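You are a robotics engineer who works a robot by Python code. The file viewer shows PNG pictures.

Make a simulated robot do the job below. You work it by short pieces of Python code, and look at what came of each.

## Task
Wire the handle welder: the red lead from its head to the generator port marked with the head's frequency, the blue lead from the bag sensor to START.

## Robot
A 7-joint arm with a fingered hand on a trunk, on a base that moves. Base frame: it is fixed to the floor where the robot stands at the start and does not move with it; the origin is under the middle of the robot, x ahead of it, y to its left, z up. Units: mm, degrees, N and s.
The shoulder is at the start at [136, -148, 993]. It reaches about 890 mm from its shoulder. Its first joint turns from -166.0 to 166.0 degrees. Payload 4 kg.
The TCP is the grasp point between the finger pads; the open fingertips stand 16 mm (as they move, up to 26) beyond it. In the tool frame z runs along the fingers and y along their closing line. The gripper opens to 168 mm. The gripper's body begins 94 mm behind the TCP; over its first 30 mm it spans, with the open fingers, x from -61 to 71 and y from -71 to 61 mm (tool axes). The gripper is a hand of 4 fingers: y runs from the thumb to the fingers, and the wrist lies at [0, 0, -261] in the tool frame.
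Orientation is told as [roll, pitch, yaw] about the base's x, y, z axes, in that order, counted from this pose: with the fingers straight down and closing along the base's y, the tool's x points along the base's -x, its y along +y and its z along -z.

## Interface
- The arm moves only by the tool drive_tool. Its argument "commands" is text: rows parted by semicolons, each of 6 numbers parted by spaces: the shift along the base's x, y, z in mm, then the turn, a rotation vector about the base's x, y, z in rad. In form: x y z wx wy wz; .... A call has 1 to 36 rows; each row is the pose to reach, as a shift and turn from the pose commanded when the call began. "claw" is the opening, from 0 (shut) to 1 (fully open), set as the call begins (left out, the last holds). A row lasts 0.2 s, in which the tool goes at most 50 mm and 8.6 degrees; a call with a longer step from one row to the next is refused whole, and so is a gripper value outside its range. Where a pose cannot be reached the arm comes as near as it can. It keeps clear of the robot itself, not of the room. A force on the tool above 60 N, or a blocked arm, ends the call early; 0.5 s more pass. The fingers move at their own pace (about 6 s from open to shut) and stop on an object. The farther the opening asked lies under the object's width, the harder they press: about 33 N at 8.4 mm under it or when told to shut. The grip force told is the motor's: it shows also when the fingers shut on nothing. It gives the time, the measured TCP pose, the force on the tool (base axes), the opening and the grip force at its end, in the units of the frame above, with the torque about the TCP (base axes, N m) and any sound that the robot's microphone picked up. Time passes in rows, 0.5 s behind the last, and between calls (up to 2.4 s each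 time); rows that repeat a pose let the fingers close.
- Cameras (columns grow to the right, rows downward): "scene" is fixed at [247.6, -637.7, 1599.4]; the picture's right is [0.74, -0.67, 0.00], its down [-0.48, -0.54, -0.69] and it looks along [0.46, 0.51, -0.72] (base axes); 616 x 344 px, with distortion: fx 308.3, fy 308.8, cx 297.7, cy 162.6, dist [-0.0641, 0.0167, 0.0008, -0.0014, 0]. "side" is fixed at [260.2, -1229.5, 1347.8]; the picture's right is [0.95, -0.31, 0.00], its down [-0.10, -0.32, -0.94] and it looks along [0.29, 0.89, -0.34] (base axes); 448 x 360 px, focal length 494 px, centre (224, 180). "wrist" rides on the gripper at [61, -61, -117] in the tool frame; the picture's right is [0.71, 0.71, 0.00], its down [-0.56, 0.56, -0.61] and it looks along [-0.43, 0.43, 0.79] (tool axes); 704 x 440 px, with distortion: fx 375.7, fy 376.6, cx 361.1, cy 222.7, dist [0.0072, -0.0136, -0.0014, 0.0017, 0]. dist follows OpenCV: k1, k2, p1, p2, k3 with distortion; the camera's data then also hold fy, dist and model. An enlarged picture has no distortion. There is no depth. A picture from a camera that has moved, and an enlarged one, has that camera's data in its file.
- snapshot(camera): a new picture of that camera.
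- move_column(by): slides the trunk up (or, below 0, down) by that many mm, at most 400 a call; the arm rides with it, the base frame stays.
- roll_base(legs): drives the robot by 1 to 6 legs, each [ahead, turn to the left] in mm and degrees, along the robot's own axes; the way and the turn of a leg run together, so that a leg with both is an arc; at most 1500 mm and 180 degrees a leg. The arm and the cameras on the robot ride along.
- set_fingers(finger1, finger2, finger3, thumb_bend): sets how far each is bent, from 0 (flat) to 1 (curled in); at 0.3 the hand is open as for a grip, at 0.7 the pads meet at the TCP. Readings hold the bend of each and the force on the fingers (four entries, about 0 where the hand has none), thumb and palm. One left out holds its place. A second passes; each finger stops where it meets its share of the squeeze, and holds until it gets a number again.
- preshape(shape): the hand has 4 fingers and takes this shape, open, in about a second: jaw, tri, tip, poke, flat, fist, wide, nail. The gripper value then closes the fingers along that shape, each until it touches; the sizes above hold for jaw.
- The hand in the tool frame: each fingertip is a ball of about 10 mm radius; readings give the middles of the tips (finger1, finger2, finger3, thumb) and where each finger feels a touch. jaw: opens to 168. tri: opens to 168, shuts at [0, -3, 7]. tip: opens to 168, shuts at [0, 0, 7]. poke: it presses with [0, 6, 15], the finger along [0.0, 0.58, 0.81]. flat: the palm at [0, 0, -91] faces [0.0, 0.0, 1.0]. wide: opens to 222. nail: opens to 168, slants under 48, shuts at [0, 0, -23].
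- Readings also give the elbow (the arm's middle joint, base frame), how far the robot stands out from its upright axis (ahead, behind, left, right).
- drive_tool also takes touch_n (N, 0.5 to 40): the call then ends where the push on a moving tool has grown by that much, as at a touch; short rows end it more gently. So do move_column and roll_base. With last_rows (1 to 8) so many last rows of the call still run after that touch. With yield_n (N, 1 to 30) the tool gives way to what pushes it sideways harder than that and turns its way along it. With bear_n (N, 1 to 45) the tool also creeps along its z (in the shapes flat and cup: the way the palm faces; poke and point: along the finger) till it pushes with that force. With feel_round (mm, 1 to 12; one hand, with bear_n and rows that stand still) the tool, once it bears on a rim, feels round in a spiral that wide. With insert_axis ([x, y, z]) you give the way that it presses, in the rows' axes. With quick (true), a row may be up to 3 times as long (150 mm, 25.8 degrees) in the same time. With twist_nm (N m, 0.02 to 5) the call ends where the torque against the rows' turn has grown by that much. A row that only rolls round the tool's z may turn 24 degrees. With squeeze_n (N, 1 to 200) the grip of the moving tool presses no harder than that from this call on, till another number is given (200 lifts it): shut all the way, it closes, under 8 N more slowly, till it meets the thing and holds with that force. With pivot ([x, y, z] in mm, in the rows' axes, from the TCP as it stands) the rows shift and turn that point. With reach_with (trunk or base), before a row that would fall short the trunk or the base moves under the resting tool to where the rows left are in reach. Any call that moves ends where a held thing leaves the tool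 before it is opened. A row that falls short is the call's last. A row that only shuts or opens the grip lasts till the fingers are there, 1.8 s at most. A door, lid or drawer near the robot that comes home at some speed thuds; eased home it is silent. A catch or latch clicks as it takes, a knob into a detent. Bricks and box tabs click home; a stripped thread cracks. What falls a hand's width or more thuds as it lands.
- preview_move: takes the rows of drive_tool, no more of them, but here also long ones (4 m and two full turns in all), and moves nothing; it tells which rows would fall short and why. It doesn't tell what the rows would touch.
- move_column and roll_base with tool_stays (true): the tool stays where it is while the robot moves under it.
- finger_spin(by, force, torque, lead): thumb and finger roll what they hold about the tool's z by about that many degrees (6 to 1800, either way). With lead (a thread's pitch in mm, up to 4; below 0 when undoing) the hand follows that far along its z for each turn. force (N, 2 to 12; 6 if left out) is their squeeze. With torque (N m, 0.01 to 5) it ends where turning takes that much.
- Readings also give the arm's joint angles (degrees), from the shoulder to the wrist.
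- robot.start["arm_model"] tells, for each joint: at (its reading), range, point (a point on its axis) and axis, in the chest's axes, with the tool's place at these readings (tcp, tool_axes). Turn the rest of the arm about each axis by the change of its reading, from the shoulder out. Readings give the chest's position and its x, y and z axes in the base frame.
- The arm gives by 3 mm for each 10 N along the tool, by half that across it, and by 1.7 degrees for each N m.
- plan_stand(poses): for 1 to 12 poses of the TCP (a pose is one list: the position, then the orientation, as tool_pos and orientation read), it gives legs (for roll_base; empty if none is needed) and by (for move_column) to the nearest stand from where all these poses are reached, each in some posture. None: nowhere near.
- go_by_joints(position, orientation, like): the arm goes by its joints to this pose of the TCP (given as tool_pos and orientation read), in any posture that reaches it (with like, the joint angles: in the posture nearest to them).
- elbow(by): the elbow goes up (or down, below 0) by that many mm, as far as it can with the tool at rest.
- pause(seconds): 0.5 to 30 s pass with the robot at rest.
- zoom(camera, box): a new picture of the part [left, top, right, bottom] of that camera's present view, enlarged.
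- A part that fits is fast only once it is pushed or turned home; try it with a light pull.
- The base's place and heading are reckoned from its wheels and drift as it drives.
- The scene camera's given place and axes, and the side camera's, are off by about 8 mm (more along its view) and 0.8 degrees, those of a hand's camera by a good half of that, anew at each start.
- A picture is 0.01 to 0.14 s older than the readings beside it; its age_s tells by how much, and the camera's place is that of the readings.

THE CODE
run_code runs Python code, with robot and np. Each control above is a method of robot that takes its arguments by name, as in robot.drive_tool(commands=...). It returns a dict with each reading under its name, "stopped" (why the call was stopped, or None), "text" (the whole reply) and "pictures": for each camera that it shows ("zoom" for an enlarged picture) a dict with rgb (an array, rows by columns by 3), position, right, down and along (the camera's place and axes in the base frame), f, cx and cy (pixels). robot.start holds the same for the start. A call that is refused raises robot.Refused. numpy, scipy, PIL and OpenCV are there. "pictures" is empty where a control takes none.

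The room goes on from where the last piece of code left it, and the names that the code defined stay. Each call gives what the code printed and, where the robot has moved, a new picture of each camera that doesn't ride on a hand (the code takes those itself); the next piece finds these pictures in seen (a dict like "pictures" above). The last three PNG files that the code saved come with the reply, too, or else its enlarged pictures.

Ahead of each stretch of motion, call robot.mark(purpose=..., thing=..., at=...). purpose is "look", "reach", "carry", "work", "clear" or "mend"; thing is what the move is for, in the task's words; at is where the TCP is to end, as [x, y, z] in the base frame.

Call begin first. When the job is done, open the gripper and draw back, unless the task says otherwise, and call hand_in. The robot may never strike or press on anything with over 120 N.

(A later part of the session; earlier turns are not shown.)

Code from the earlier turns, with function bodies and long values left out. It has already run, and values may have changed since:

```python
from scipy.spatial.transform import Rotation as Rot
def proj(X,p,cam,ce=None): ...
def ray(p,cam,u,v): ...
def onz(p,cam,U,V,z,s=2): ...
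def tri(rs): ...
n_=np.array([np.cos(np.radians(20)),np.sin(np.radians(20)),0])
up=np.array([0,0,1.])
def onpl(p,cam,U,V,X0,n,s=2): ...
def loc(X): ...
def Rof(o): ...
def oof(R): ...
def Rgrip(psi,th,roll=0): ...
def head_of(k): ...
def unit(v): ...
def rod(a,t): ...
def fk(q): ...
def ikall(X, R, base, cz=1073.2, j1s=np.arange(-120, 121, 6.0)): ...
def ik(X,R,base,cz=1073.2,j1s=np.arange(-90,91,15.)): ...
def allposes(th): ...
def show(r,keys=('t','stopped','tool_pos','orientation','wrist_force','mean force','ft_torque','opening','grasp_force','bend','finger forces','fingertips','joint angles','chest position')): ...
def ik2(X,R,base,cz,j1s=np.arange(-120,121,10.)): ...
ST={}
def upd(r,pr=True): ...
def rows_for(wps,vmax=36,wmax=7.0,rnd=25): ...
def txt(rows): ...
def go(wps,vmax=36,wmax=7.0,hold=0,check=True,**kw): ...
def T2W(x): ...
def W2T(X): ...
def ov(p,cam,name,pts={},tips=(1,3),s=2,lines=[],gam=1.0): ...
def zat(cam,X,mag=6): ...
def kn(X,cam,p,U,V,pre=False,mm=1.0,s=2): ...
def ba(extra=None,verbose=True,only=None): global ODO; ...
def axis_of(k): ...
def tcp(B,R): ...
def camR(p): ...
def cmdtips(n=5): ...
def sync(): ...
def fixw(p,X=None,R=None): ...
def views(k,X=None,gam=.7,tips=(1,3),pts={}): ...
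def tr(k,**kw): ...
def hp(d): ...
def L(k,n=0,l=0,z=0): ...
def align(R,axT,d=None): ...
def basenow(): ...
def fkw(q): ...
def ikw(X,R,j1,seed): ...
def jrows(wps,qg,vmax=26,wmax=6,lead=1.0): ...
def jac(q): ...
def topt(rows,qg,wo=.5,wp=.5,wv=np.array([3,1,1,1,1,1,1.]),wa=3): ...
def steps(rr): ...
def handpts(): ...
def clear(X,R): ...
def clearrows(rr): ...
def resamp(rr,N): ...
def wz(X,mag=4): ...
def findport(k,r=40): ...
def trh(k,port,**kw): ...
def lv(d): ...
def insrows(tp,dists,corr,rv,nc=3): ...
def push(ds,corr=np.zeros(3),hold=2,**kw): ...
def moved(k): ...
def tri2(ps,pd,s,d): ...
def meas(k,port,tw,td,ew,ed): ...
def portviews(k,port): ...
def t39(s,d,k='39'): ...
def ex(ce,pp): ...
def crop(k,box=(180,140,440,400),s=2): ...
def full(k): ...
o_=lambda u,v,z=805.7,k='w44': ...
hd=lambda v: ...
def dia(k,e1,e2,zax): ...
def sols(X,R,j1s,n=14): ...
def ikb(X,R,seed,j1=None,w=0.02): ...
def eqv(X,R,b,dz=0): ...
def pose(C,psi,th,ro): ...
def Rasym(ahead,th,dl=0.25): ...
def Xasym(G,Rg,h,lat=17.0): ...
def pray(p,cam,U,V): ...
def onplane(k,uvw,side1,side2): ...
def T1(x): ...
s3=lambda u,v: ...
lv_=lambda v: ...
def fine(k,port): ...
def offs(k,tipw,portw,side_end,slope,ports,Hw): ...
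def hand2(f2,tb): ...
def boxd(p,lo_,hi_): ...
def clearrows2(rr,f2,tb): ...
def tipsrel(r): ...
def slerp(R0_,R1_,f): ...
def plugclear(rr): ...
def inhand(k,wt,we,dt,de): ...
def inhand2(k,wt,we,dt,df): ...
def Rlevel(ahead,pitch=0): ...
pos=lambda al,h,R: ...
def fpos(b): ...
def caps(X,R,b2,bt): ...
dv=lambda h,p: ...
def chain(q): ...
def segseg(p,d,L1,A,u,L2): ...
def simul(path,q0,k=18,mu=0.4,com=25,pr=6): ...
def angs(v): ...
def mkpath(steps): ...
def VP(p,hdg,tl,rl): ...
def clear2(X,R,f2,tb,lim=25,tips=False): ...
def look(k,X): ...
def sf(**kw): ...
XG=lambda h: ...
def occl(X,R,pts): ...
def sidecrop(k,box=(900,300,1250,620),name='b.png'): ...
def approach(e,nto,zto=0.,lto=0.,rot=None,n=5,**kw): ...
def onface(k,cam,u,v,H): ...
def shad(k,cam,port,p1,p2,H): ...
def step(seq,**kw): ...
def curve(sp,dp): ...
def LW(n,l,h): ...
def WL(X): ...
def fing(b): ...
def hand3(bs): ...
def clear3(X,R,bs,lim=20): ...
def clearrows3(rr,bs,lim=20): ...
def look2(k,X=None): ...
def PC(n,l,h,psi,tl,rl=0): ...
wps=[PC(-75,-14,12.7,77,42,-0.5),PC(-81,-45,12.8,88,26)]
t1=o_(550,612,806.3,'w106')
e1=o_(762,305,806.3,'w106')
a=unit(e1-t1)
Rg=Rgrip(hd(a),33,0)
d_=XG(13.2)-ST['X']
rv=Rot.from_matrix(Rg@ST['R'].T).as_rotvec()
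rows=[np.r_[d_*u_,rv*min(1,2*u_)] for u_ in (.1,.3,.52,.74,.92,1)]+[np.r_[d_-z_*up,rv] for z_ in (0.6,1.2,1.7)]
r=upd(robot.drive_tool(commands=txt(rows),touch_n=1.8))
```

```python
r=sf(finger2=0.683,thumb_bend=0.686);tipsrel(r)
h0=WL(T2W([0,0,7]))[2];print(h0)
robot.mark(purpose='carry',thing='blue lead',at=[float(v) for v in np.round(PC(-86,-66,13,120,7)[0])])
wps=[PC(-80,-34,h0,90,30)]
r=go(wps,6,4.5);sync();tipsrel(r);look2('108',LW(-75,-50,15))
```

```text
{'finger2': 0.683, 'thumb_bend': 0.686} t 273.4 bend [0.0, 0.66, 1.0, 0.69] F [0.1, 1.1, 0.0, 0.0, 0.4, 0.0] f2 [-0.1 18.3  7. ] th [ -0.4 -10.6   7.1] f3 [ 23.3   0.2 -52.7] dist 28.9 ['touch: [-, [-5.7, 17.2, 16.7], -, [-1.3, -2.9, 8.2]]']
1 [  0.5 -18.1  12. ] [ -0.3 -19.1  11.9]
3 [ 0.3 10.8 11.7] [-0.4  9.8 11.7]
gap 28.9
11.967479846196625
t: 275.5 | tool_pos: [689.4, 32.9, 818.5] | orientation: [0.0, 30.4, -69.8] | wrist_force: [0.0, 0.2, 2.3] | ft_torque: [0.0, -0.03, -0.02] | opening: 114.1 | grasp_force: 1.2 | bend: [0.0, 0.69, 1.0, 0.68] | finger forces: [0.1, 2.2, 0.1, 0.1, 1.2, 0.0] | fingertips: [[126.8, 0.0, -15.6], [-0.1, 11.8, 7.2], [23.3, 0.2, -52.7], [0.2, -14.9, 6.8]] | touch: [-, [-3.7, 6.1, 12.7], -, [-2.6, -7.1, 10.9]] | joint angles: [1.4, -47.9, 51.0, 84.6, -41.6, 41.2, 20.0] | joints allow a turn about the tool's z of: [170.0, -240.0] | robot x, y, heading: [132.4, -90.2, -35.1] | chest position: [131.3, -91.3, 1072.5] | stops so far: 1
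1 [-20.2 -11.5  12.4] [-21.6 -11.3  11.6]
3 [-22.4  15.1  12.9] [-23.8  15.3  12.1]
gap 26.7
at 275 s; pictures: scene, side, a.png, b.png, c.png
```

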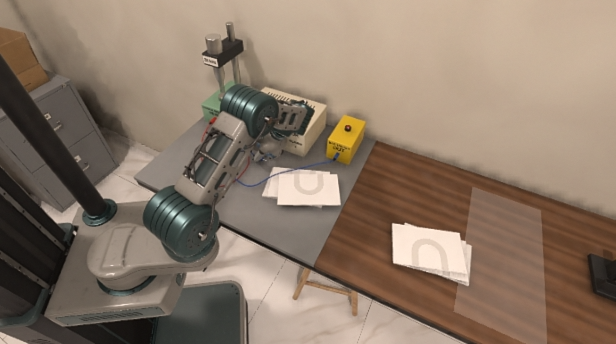

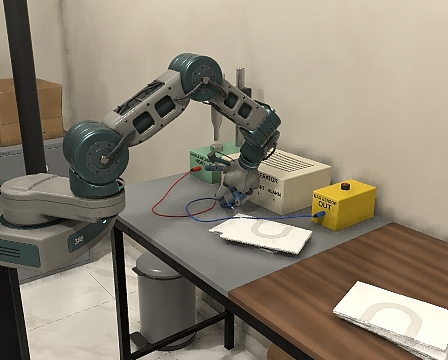

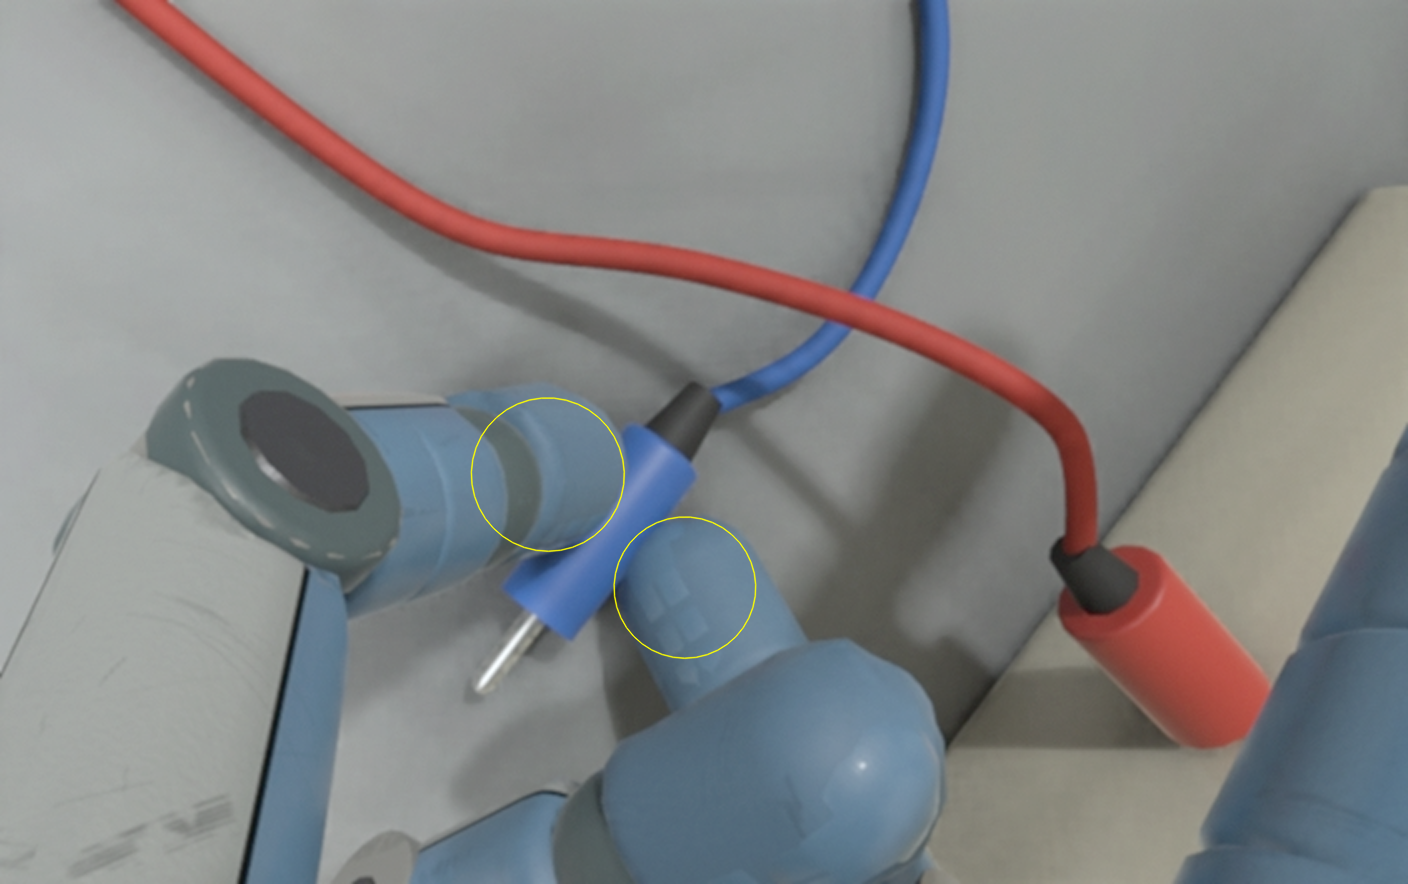

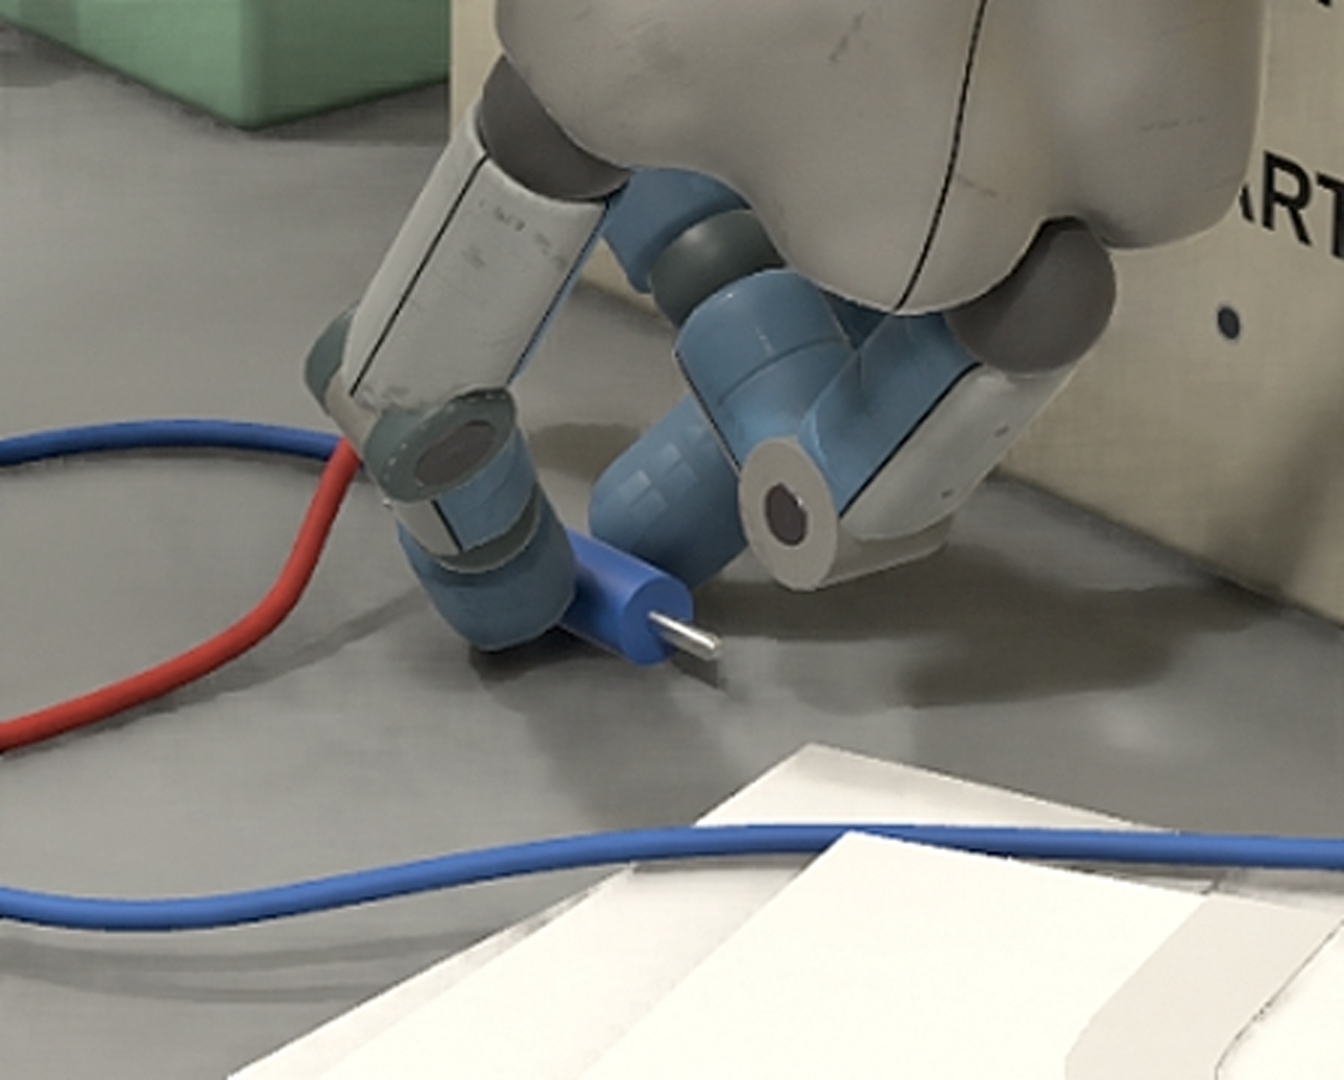

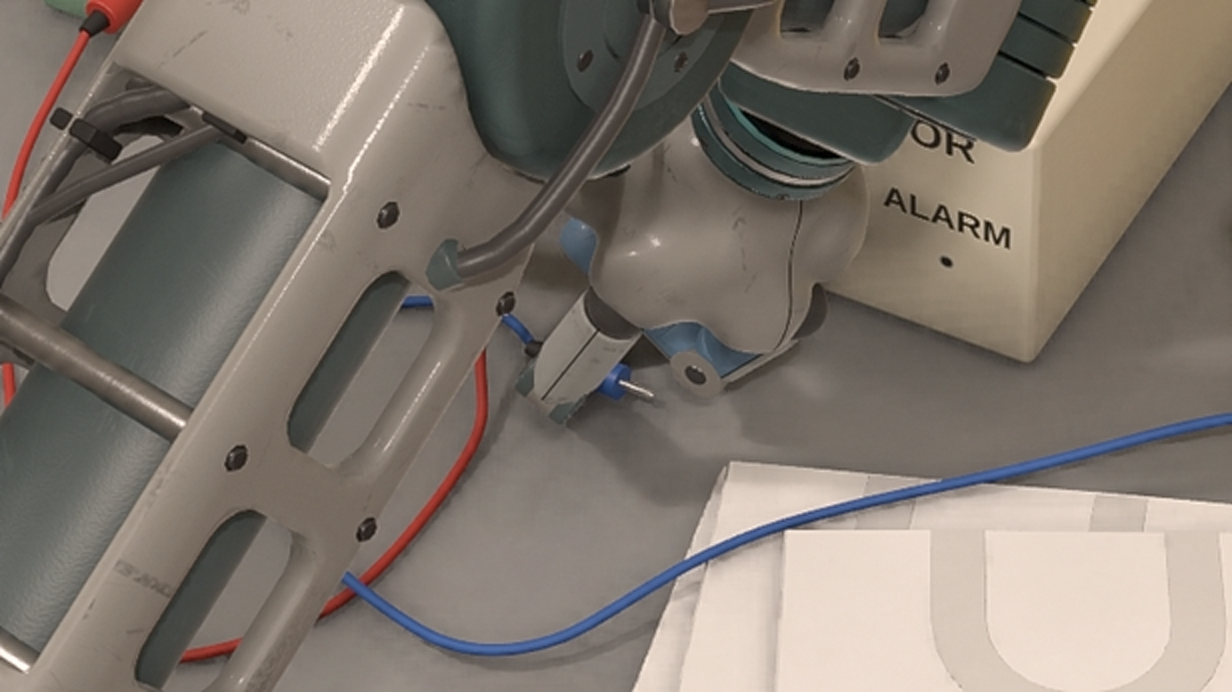

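```python
wps=[PC(-83,-54,12.1,100,21),PC(-85,-69,12.5,125,7)]
rr=rows_for(wps,6,4.5);print(len(rr),clearrows3(rr,(0,.68,1,.68)))
r=go(wps,6,4.5);sync();tipsrel(r);look2('109',LW(-75,-60,15))
```

```text
12 {'gen': (11.7, 'palm', 7), 'table': (6.1, 'th', 0), 'redcord': (5.3, 'th', 0), 'bags': (15.8, 'th', 11)}
t: 276.7 | tool_pos: [692.9, 14.6, 819.1] | orientation: [0.2, 21.3, -60.0] | wrist_force: [-0.4, 0.1, 1.7] | ft_torque: [0.01, 0.0, 0.01] | opening: 114.0 | grasp_force: 0.8 | bend: [0.0, 0.67, 1.0, 0.69] | finger forces: [0.0, 0.7, 0.1, 0.0, 1.7, 0.0] | fingertips: [[126.8, 0.0, -15.6], [0.2, 15.5, 7.4], [23.3, 0.2, -52.7], [-0.3, -12.7, 7.6]] | touch: [-, [-1.5, 7.1, 10.3], -, [-1.2, -5.9, 12.7]] | joint angles: [1.0, -51.4, 49.1, 82.5, -32.6, 49.1, 9.9] | joints allow a turn about the tool's z of: [180.0, -230.0] | robot x, y, heading: [132.4, -90.2, -35.1] | chest position: [131.0, -91.2, 1072.5] | stops so far: 1 | stopped in row 5: the held thing left the tool; the commanded pose is now the measured one
1 [-36.6 -12.9  12.5] [-37.1 -15.7  12.9]
3 [-44.1  14.3  12.1] [-44.6  11.5  12.4]
gap 28.2
at 277 s; pictures: scene, side, a.png, b.png, c.png
```

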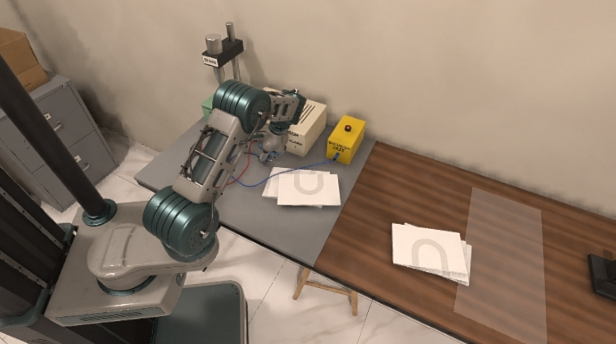

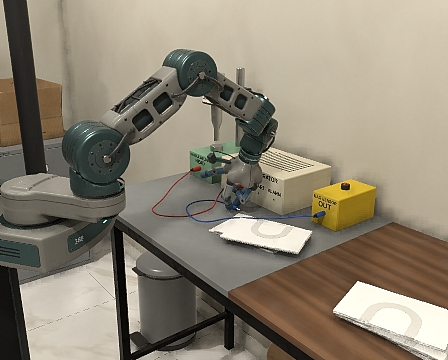

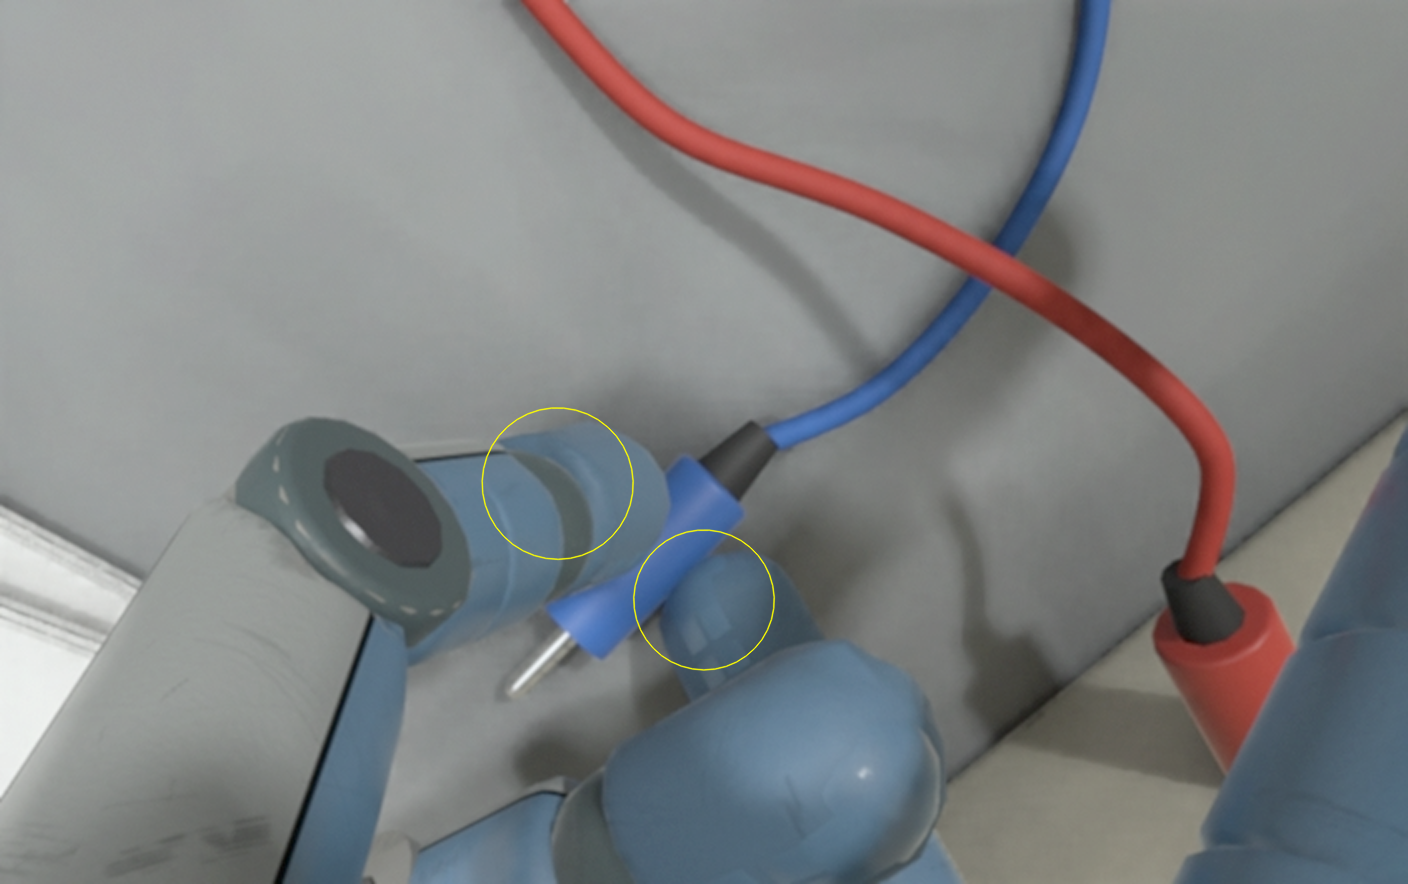

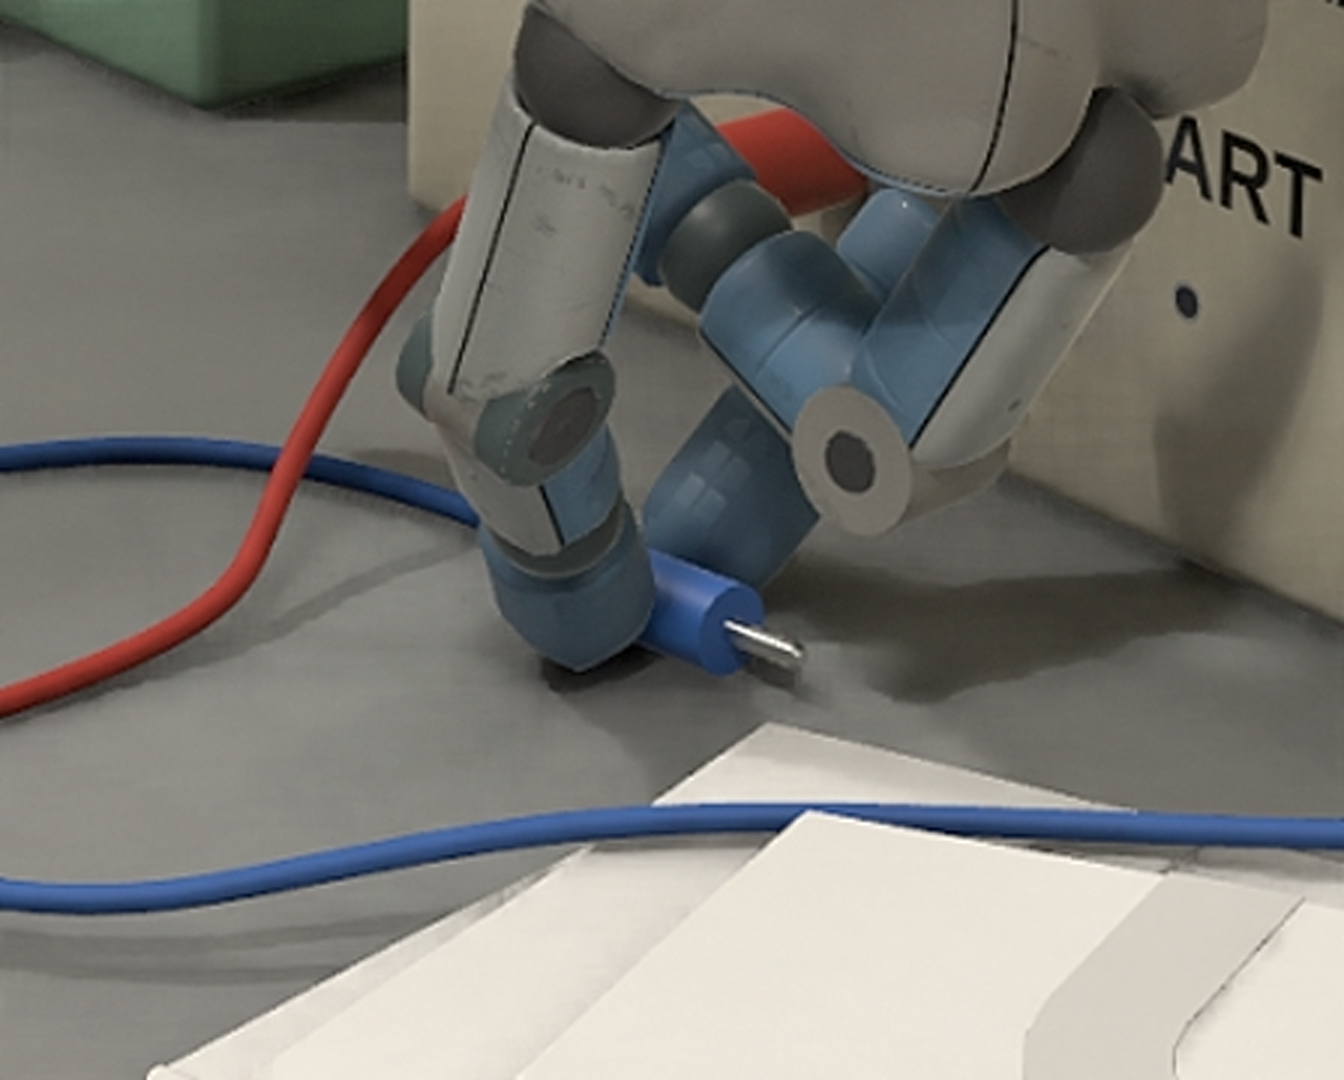

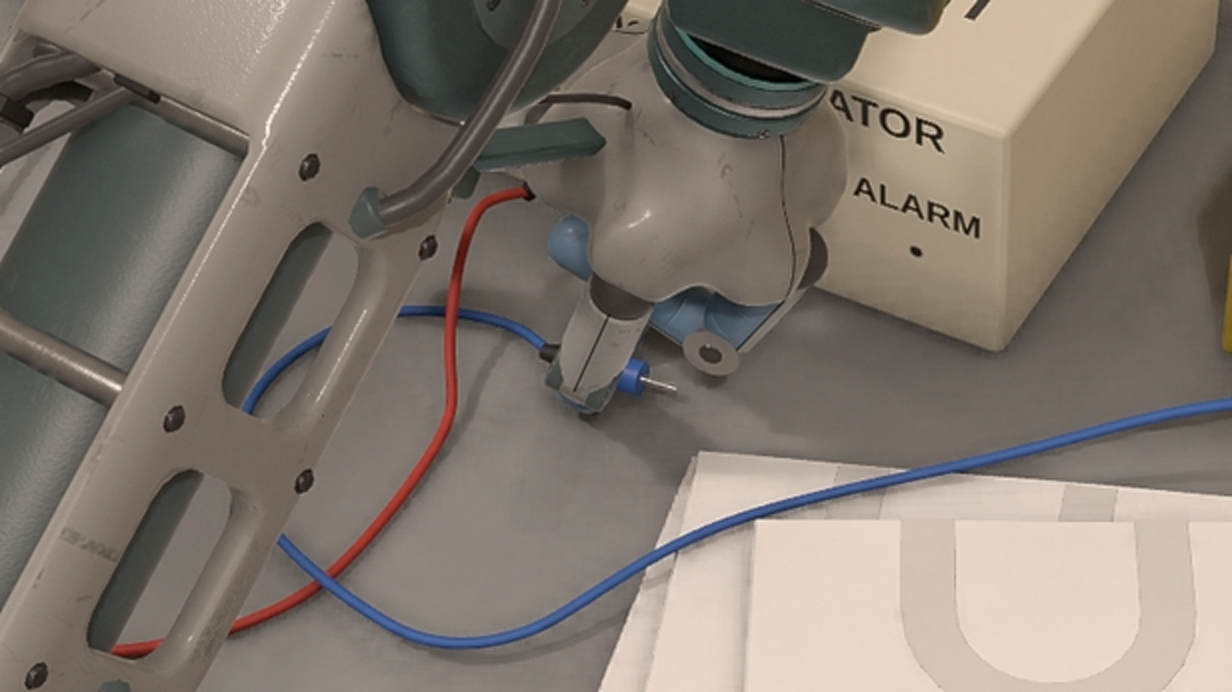

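```python
wps=[PC(-86,-70,12.6,124,7)]
rr=rows_for(wps,6,4.5);print(len(rr),clearrows3(rr,(0,.66,1,.7)))
r=go(wps,6,4.5);sync();tipsrel(r);look2('110',LW(-75,-60,15))
```

```text
9 {'gen': (10.4, 'f2hub', 0), 'table': (7.5, 'th', 2), 'bags': (16.7, 'th', 8)}
t: 277.7 | tool_pos: [692.9, 11.9, 820.2] | orientation: [0.6, 20.1, -57.6] | wrist_force: [-1.3, 0.8, 0.6] | ft_torque: [0.02, 0.0, 0.02] | opening: 114.1 | grasp_force: 1.0 | bend: [0.0, 0.68, 1.0, 0.68] | finger forces: [0.0, 0.8, 0.0, 0.0, 1.0, 0.0] | fingertips: [[126.8, 0.0, -15.6], [0.6, 12.9, 6.9], [23.3, 0.2, -52.7], [0.0, -14.0, 7.1]] | touch: [-, [-0.4, 6.1, 11.1], -, [-2.3, -6.1, 10.5]] | joint angles: [1.3, -52.4, 48.8, 82.5, -31.0, 49.8, 7.2] | joints allow a turn about the tool's z of: [180.0, -230.0] | robot x, y, heading: [132.4, -90.2, -35.1] | chest position: [131.0, -91.4, 1072.5] | stops so far: 1 | stopped in row 2: the held thing left the tool; the commanded pose is now the measured one
1 [-39.4  -9.4  14.3] [-39.1  -9.5  13.2]
3 [-47.7  16.2  13.6] [-47.4  16.1  12.6]
gap 26.9
at 278 s; pictures: scene, side, a.png, b.png, c.png
```

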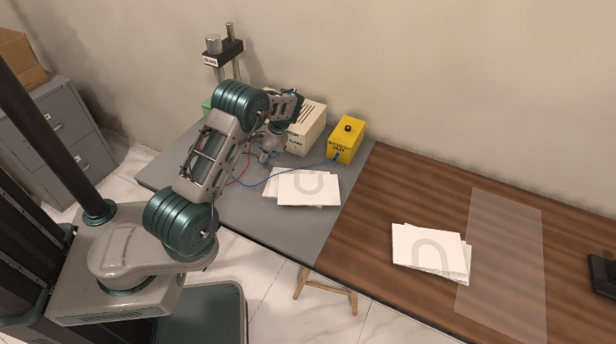

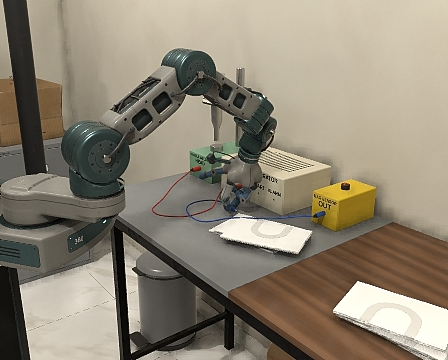

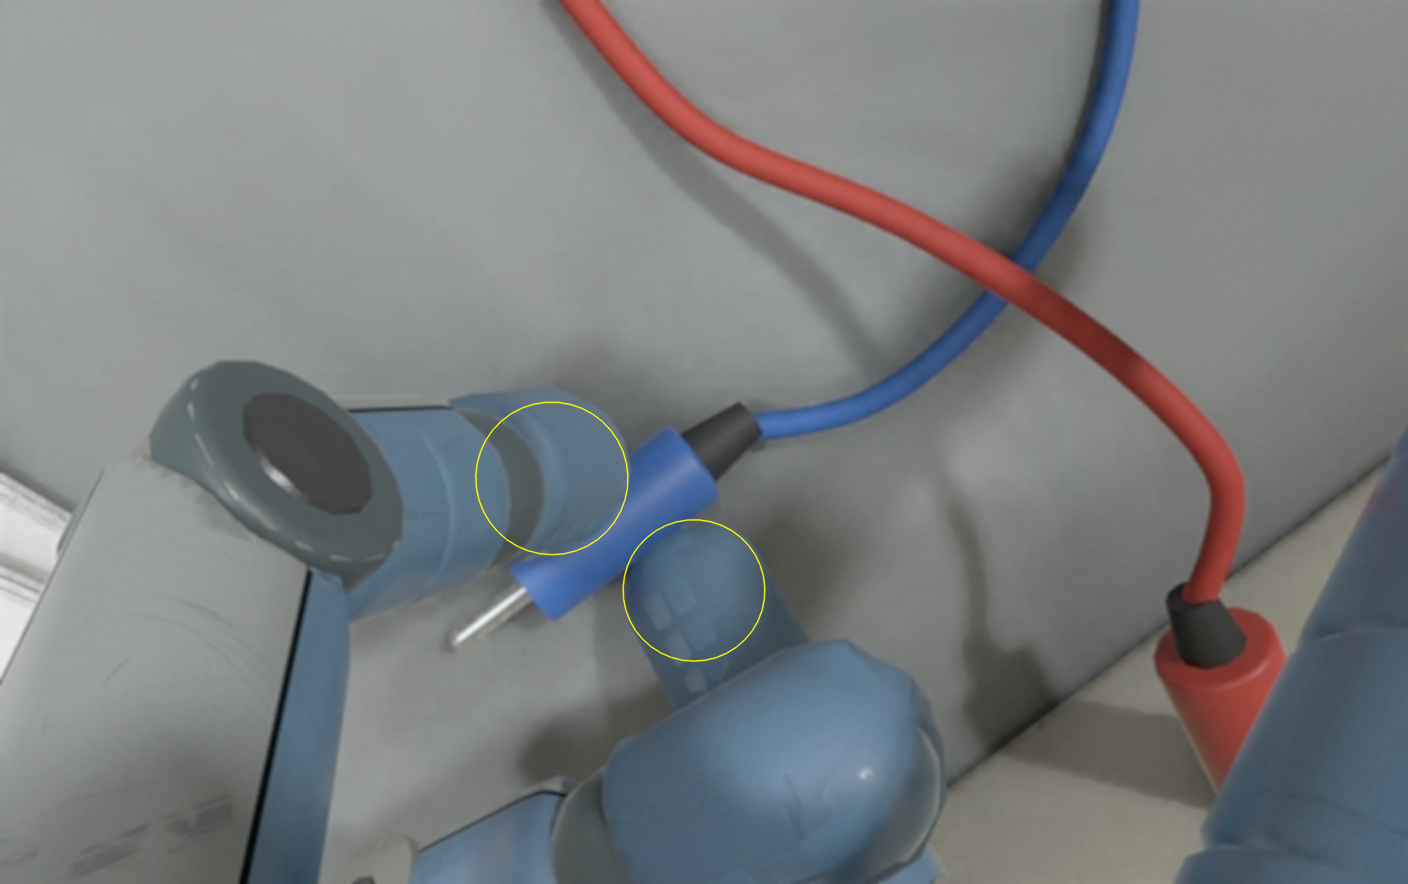

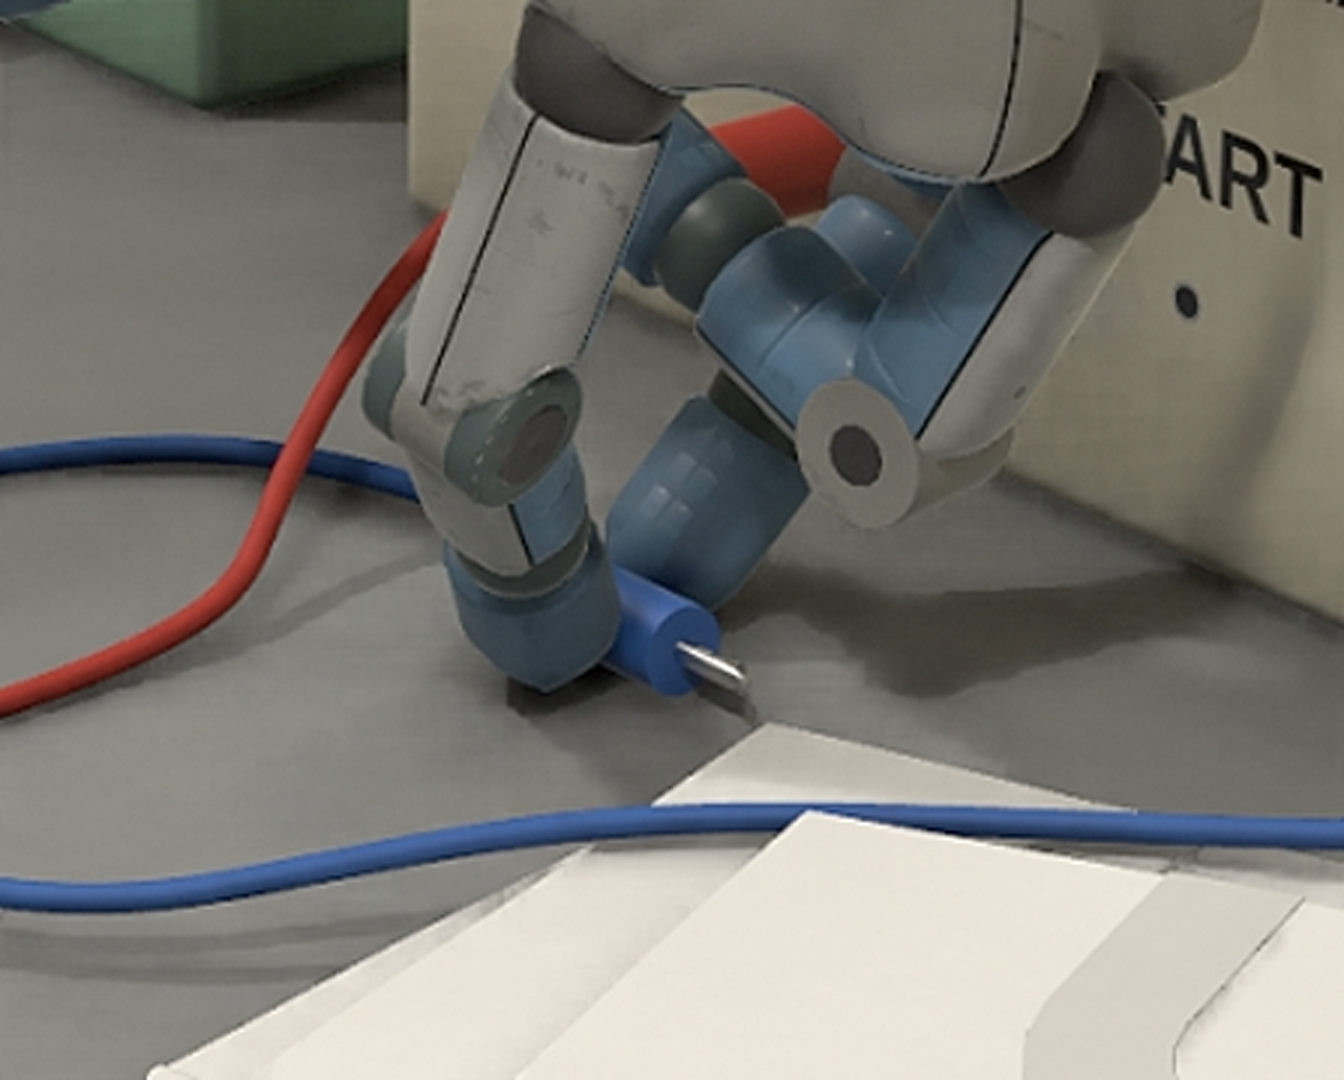

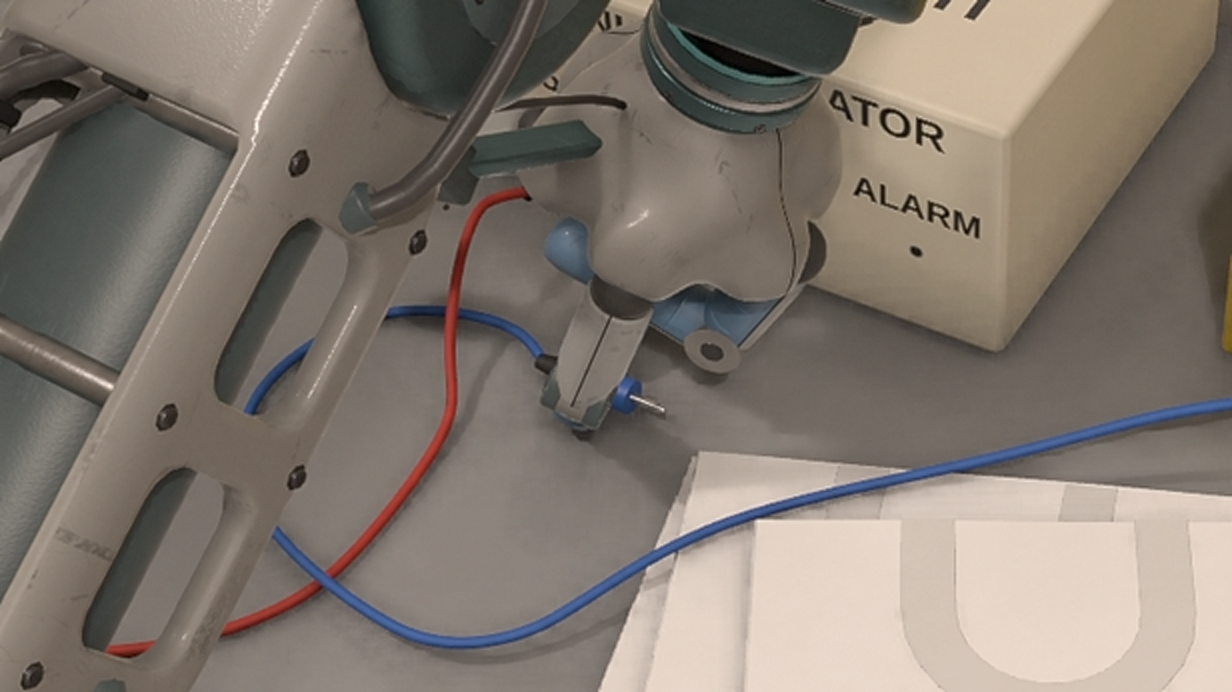

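```python
print(WL(T2W([0,0,7])))
wps=[PC(-84.5,-58,12.1,106,18.5),PC(-86,-70,12.2,131,6)]
rr=rows_for(wps,6,5.5,rnd=8);print(len(rr),clearrows3(rr,(0,.68,1,.68)))
r=upd(robot.drive_tool(commands=txt(rr)));sync();tipsrel(r);look2('111',LW(-75,-60,15))
```

```text
[-83.77 -54.27  12.78]
8 {'gen': (10.7, 'palm', 3), 'table': (6.8, 'th', 1), 'bags': (13.0, 'th', 7)}
t: 279.8 | tool_pos: [696.3, -2.3, 819.6] | orientation: [-0.1, 6.0, -28.9] | wrist_force: [0.4, -0.2, 2.2] | ft_torque: [-0.03, 0.0, -0.06] | opening: 114.9 | grasp_force: 2.2 | bend: [0.0, 0.7, 1.0, 0.67] | finger forces: [0.0, 1.4, 0.0, 0.0, 2.8, 0.0] | fingertips: [[126.8, 0.0, -15.6], [0.7, 8.6, 5.8], [23.3, 0.2, -52.7], [-0.1, -18.5, 7.1]] | touch: [-, [1.9, 2.1, 10.0], -, [-3.1, -11.2, 10.2]] | joint angles: [3.5, -65.1, 46.5, 81.6, -8.6, 54.9, -27.7] | joints allow a turn about the tool's z of: [210.0, -150.0] | robot x, y, heading: [132.4, -90.2, -35.1] | chest position: [131.1, -91.4, 1072.5] | stops so far: 1 | stopped in row 8: the held thing left the tool; the commanded pose is now the measured one
1 [-53.5  -2.5  14.1] [-52.7  -1.9  14.5]
3 [-73.4  16.   12.8] [-72.6  16.5  13.1]
gap 27.1
at 280 s; pictures: scene, side, a.png, b.png, c.png
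```

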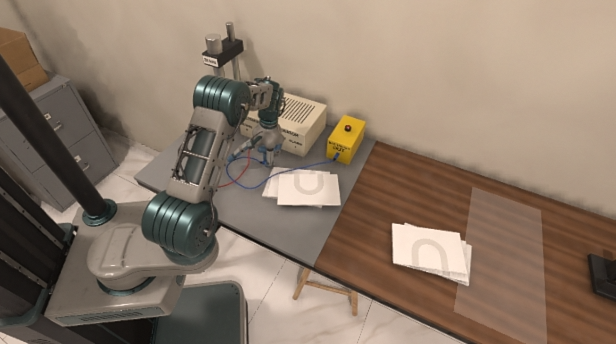

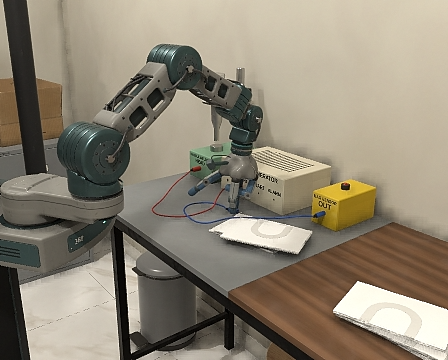

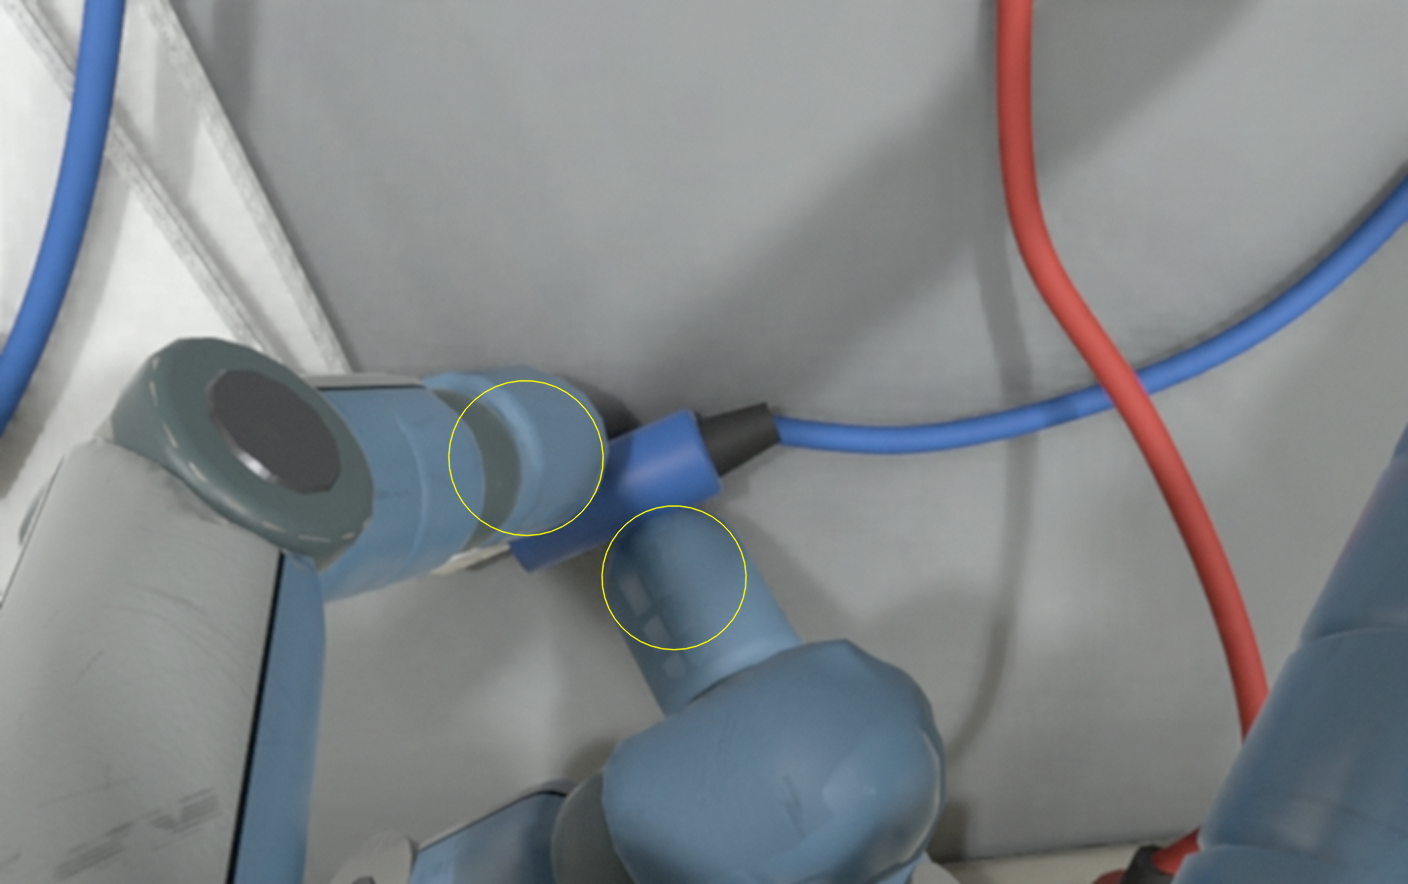

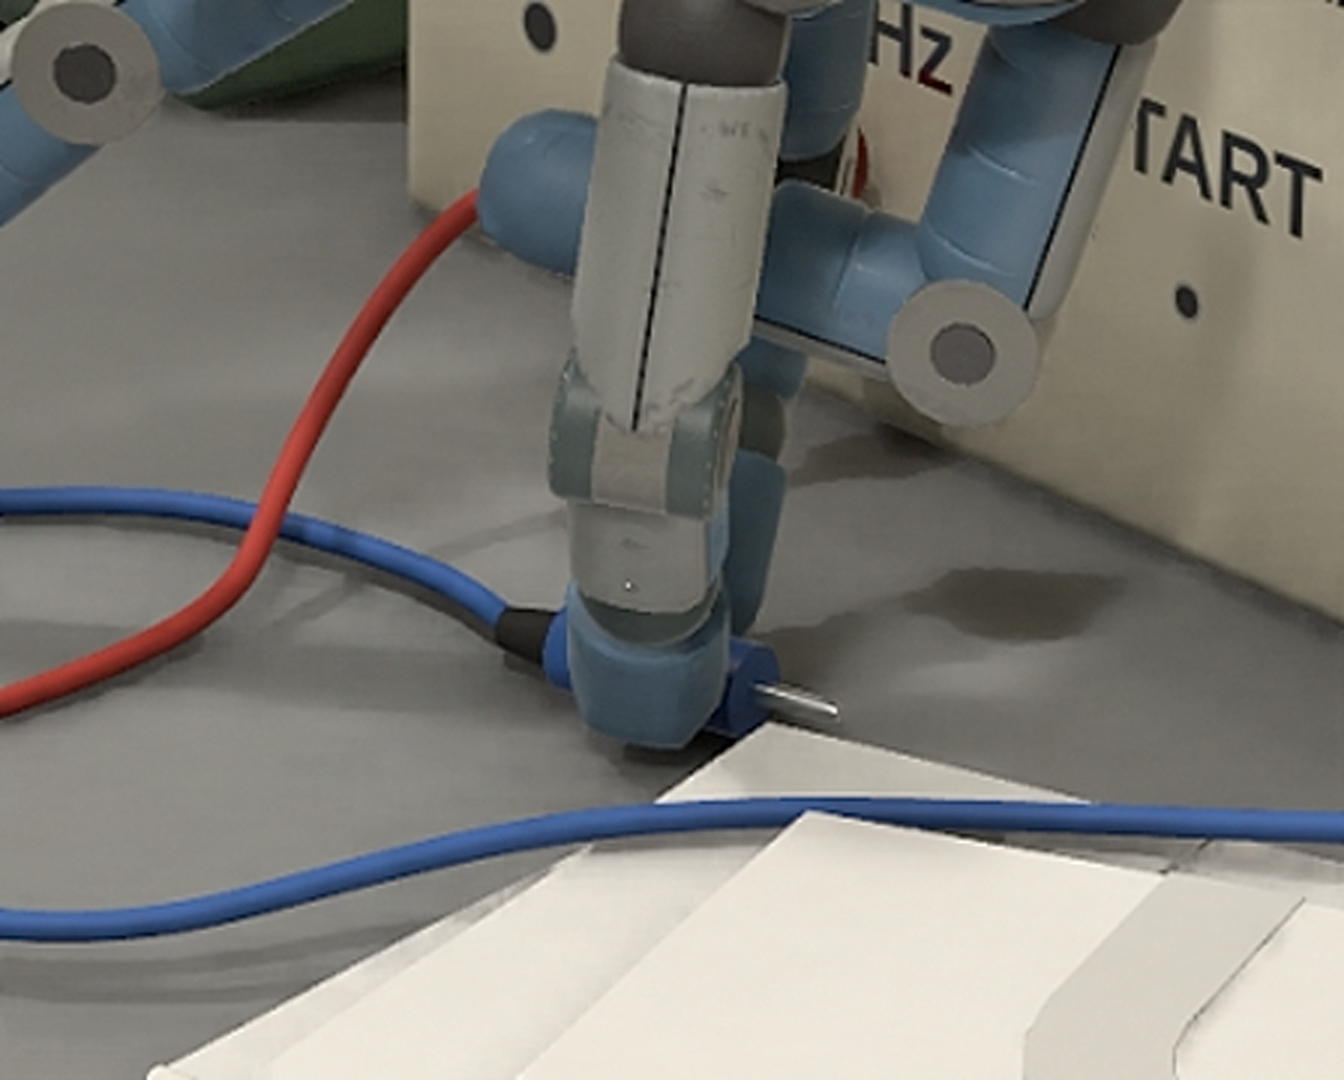

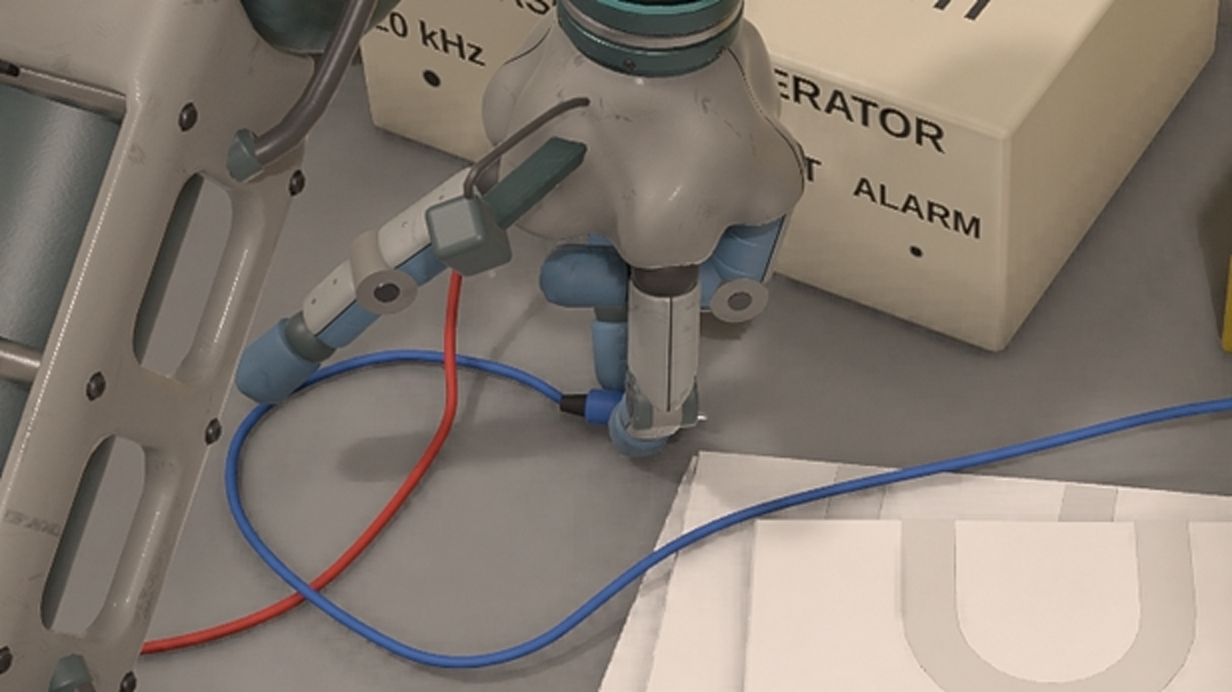

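```python
Rv=Rgrip(20+144,5,0);pv_=T2W([0,-5,7])+3*n_-0.6*up
wps=[(pv_-Rv@[0,-5,7],Rv)];rr=rows_for(wps,6,5.5);print(len(rr),clearrows3(rr,(0,.68,1,.64)))
r=go(wps,6,5.5);sync()
robot.mark(purpose='clear',thing='blue lead',at=[float(v) for v in np.round(ST['X']+60*up)])
r=sf(finger2=0.655,thumb_bend=0.625);look2('112',LW(-75,-60,15))
```

```text
5 {'gen': (12.5, 'palm', 4), 'bags': (5.7, 'th', 4), 'table': (7.7, 'f2', 3)}
t: 281.3 | tool_pos: [697.2, -0.0, 820.8] | orientation: [0.1, 5.0, -15.9] | wrist_force: [0.1, -1.0, 2.0] | ft_torque: [-0.01, -0.01, -0.04] | opening: 114.1 | grasp_force: 2.1 | bend: [0.0, 0.68, 1.0, 0.69] | finger forces: [0.0, 2.2, 0.0, 0.0, 2.6, 0.1] | fingertips: [[126.8, 0.0, -15.6], [-0.2, 12.8, 7.0], [23.3, 0.2, -52.7], [0.4, -13.1, 7.3]] | touch: [-, [2.4, 6.9, 12.0], -, [-3.2, -7.1, 10.7]] | joint angles: [3.2, -66.0, 46.9, 80.5, -6.5, 56.0, -41.2] | joints allow a turn about the tool's z of: [220.0, -130.0] | robot x, y, heading: [132.4, -90.2, -35.1] | chest position: [131.1, -91.4, 1072.5] | stops so far: 1
{'finger2': 0.655, 'thumb_bend': 0.625} t 283.0 bend [0.0, 0.65, 1.0, 0.62] F [0.0, 0.0, 0.0, 0.0, 0.1, 0.0] f2 [-0.3 20.1  6.4] th [ -0.1 -27.2   7.5] f3 [ 23.3   0.2 -52.7] dist 47.3 []
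at 283 s; pictures: scene, side, a.png, b.png, c.png
```

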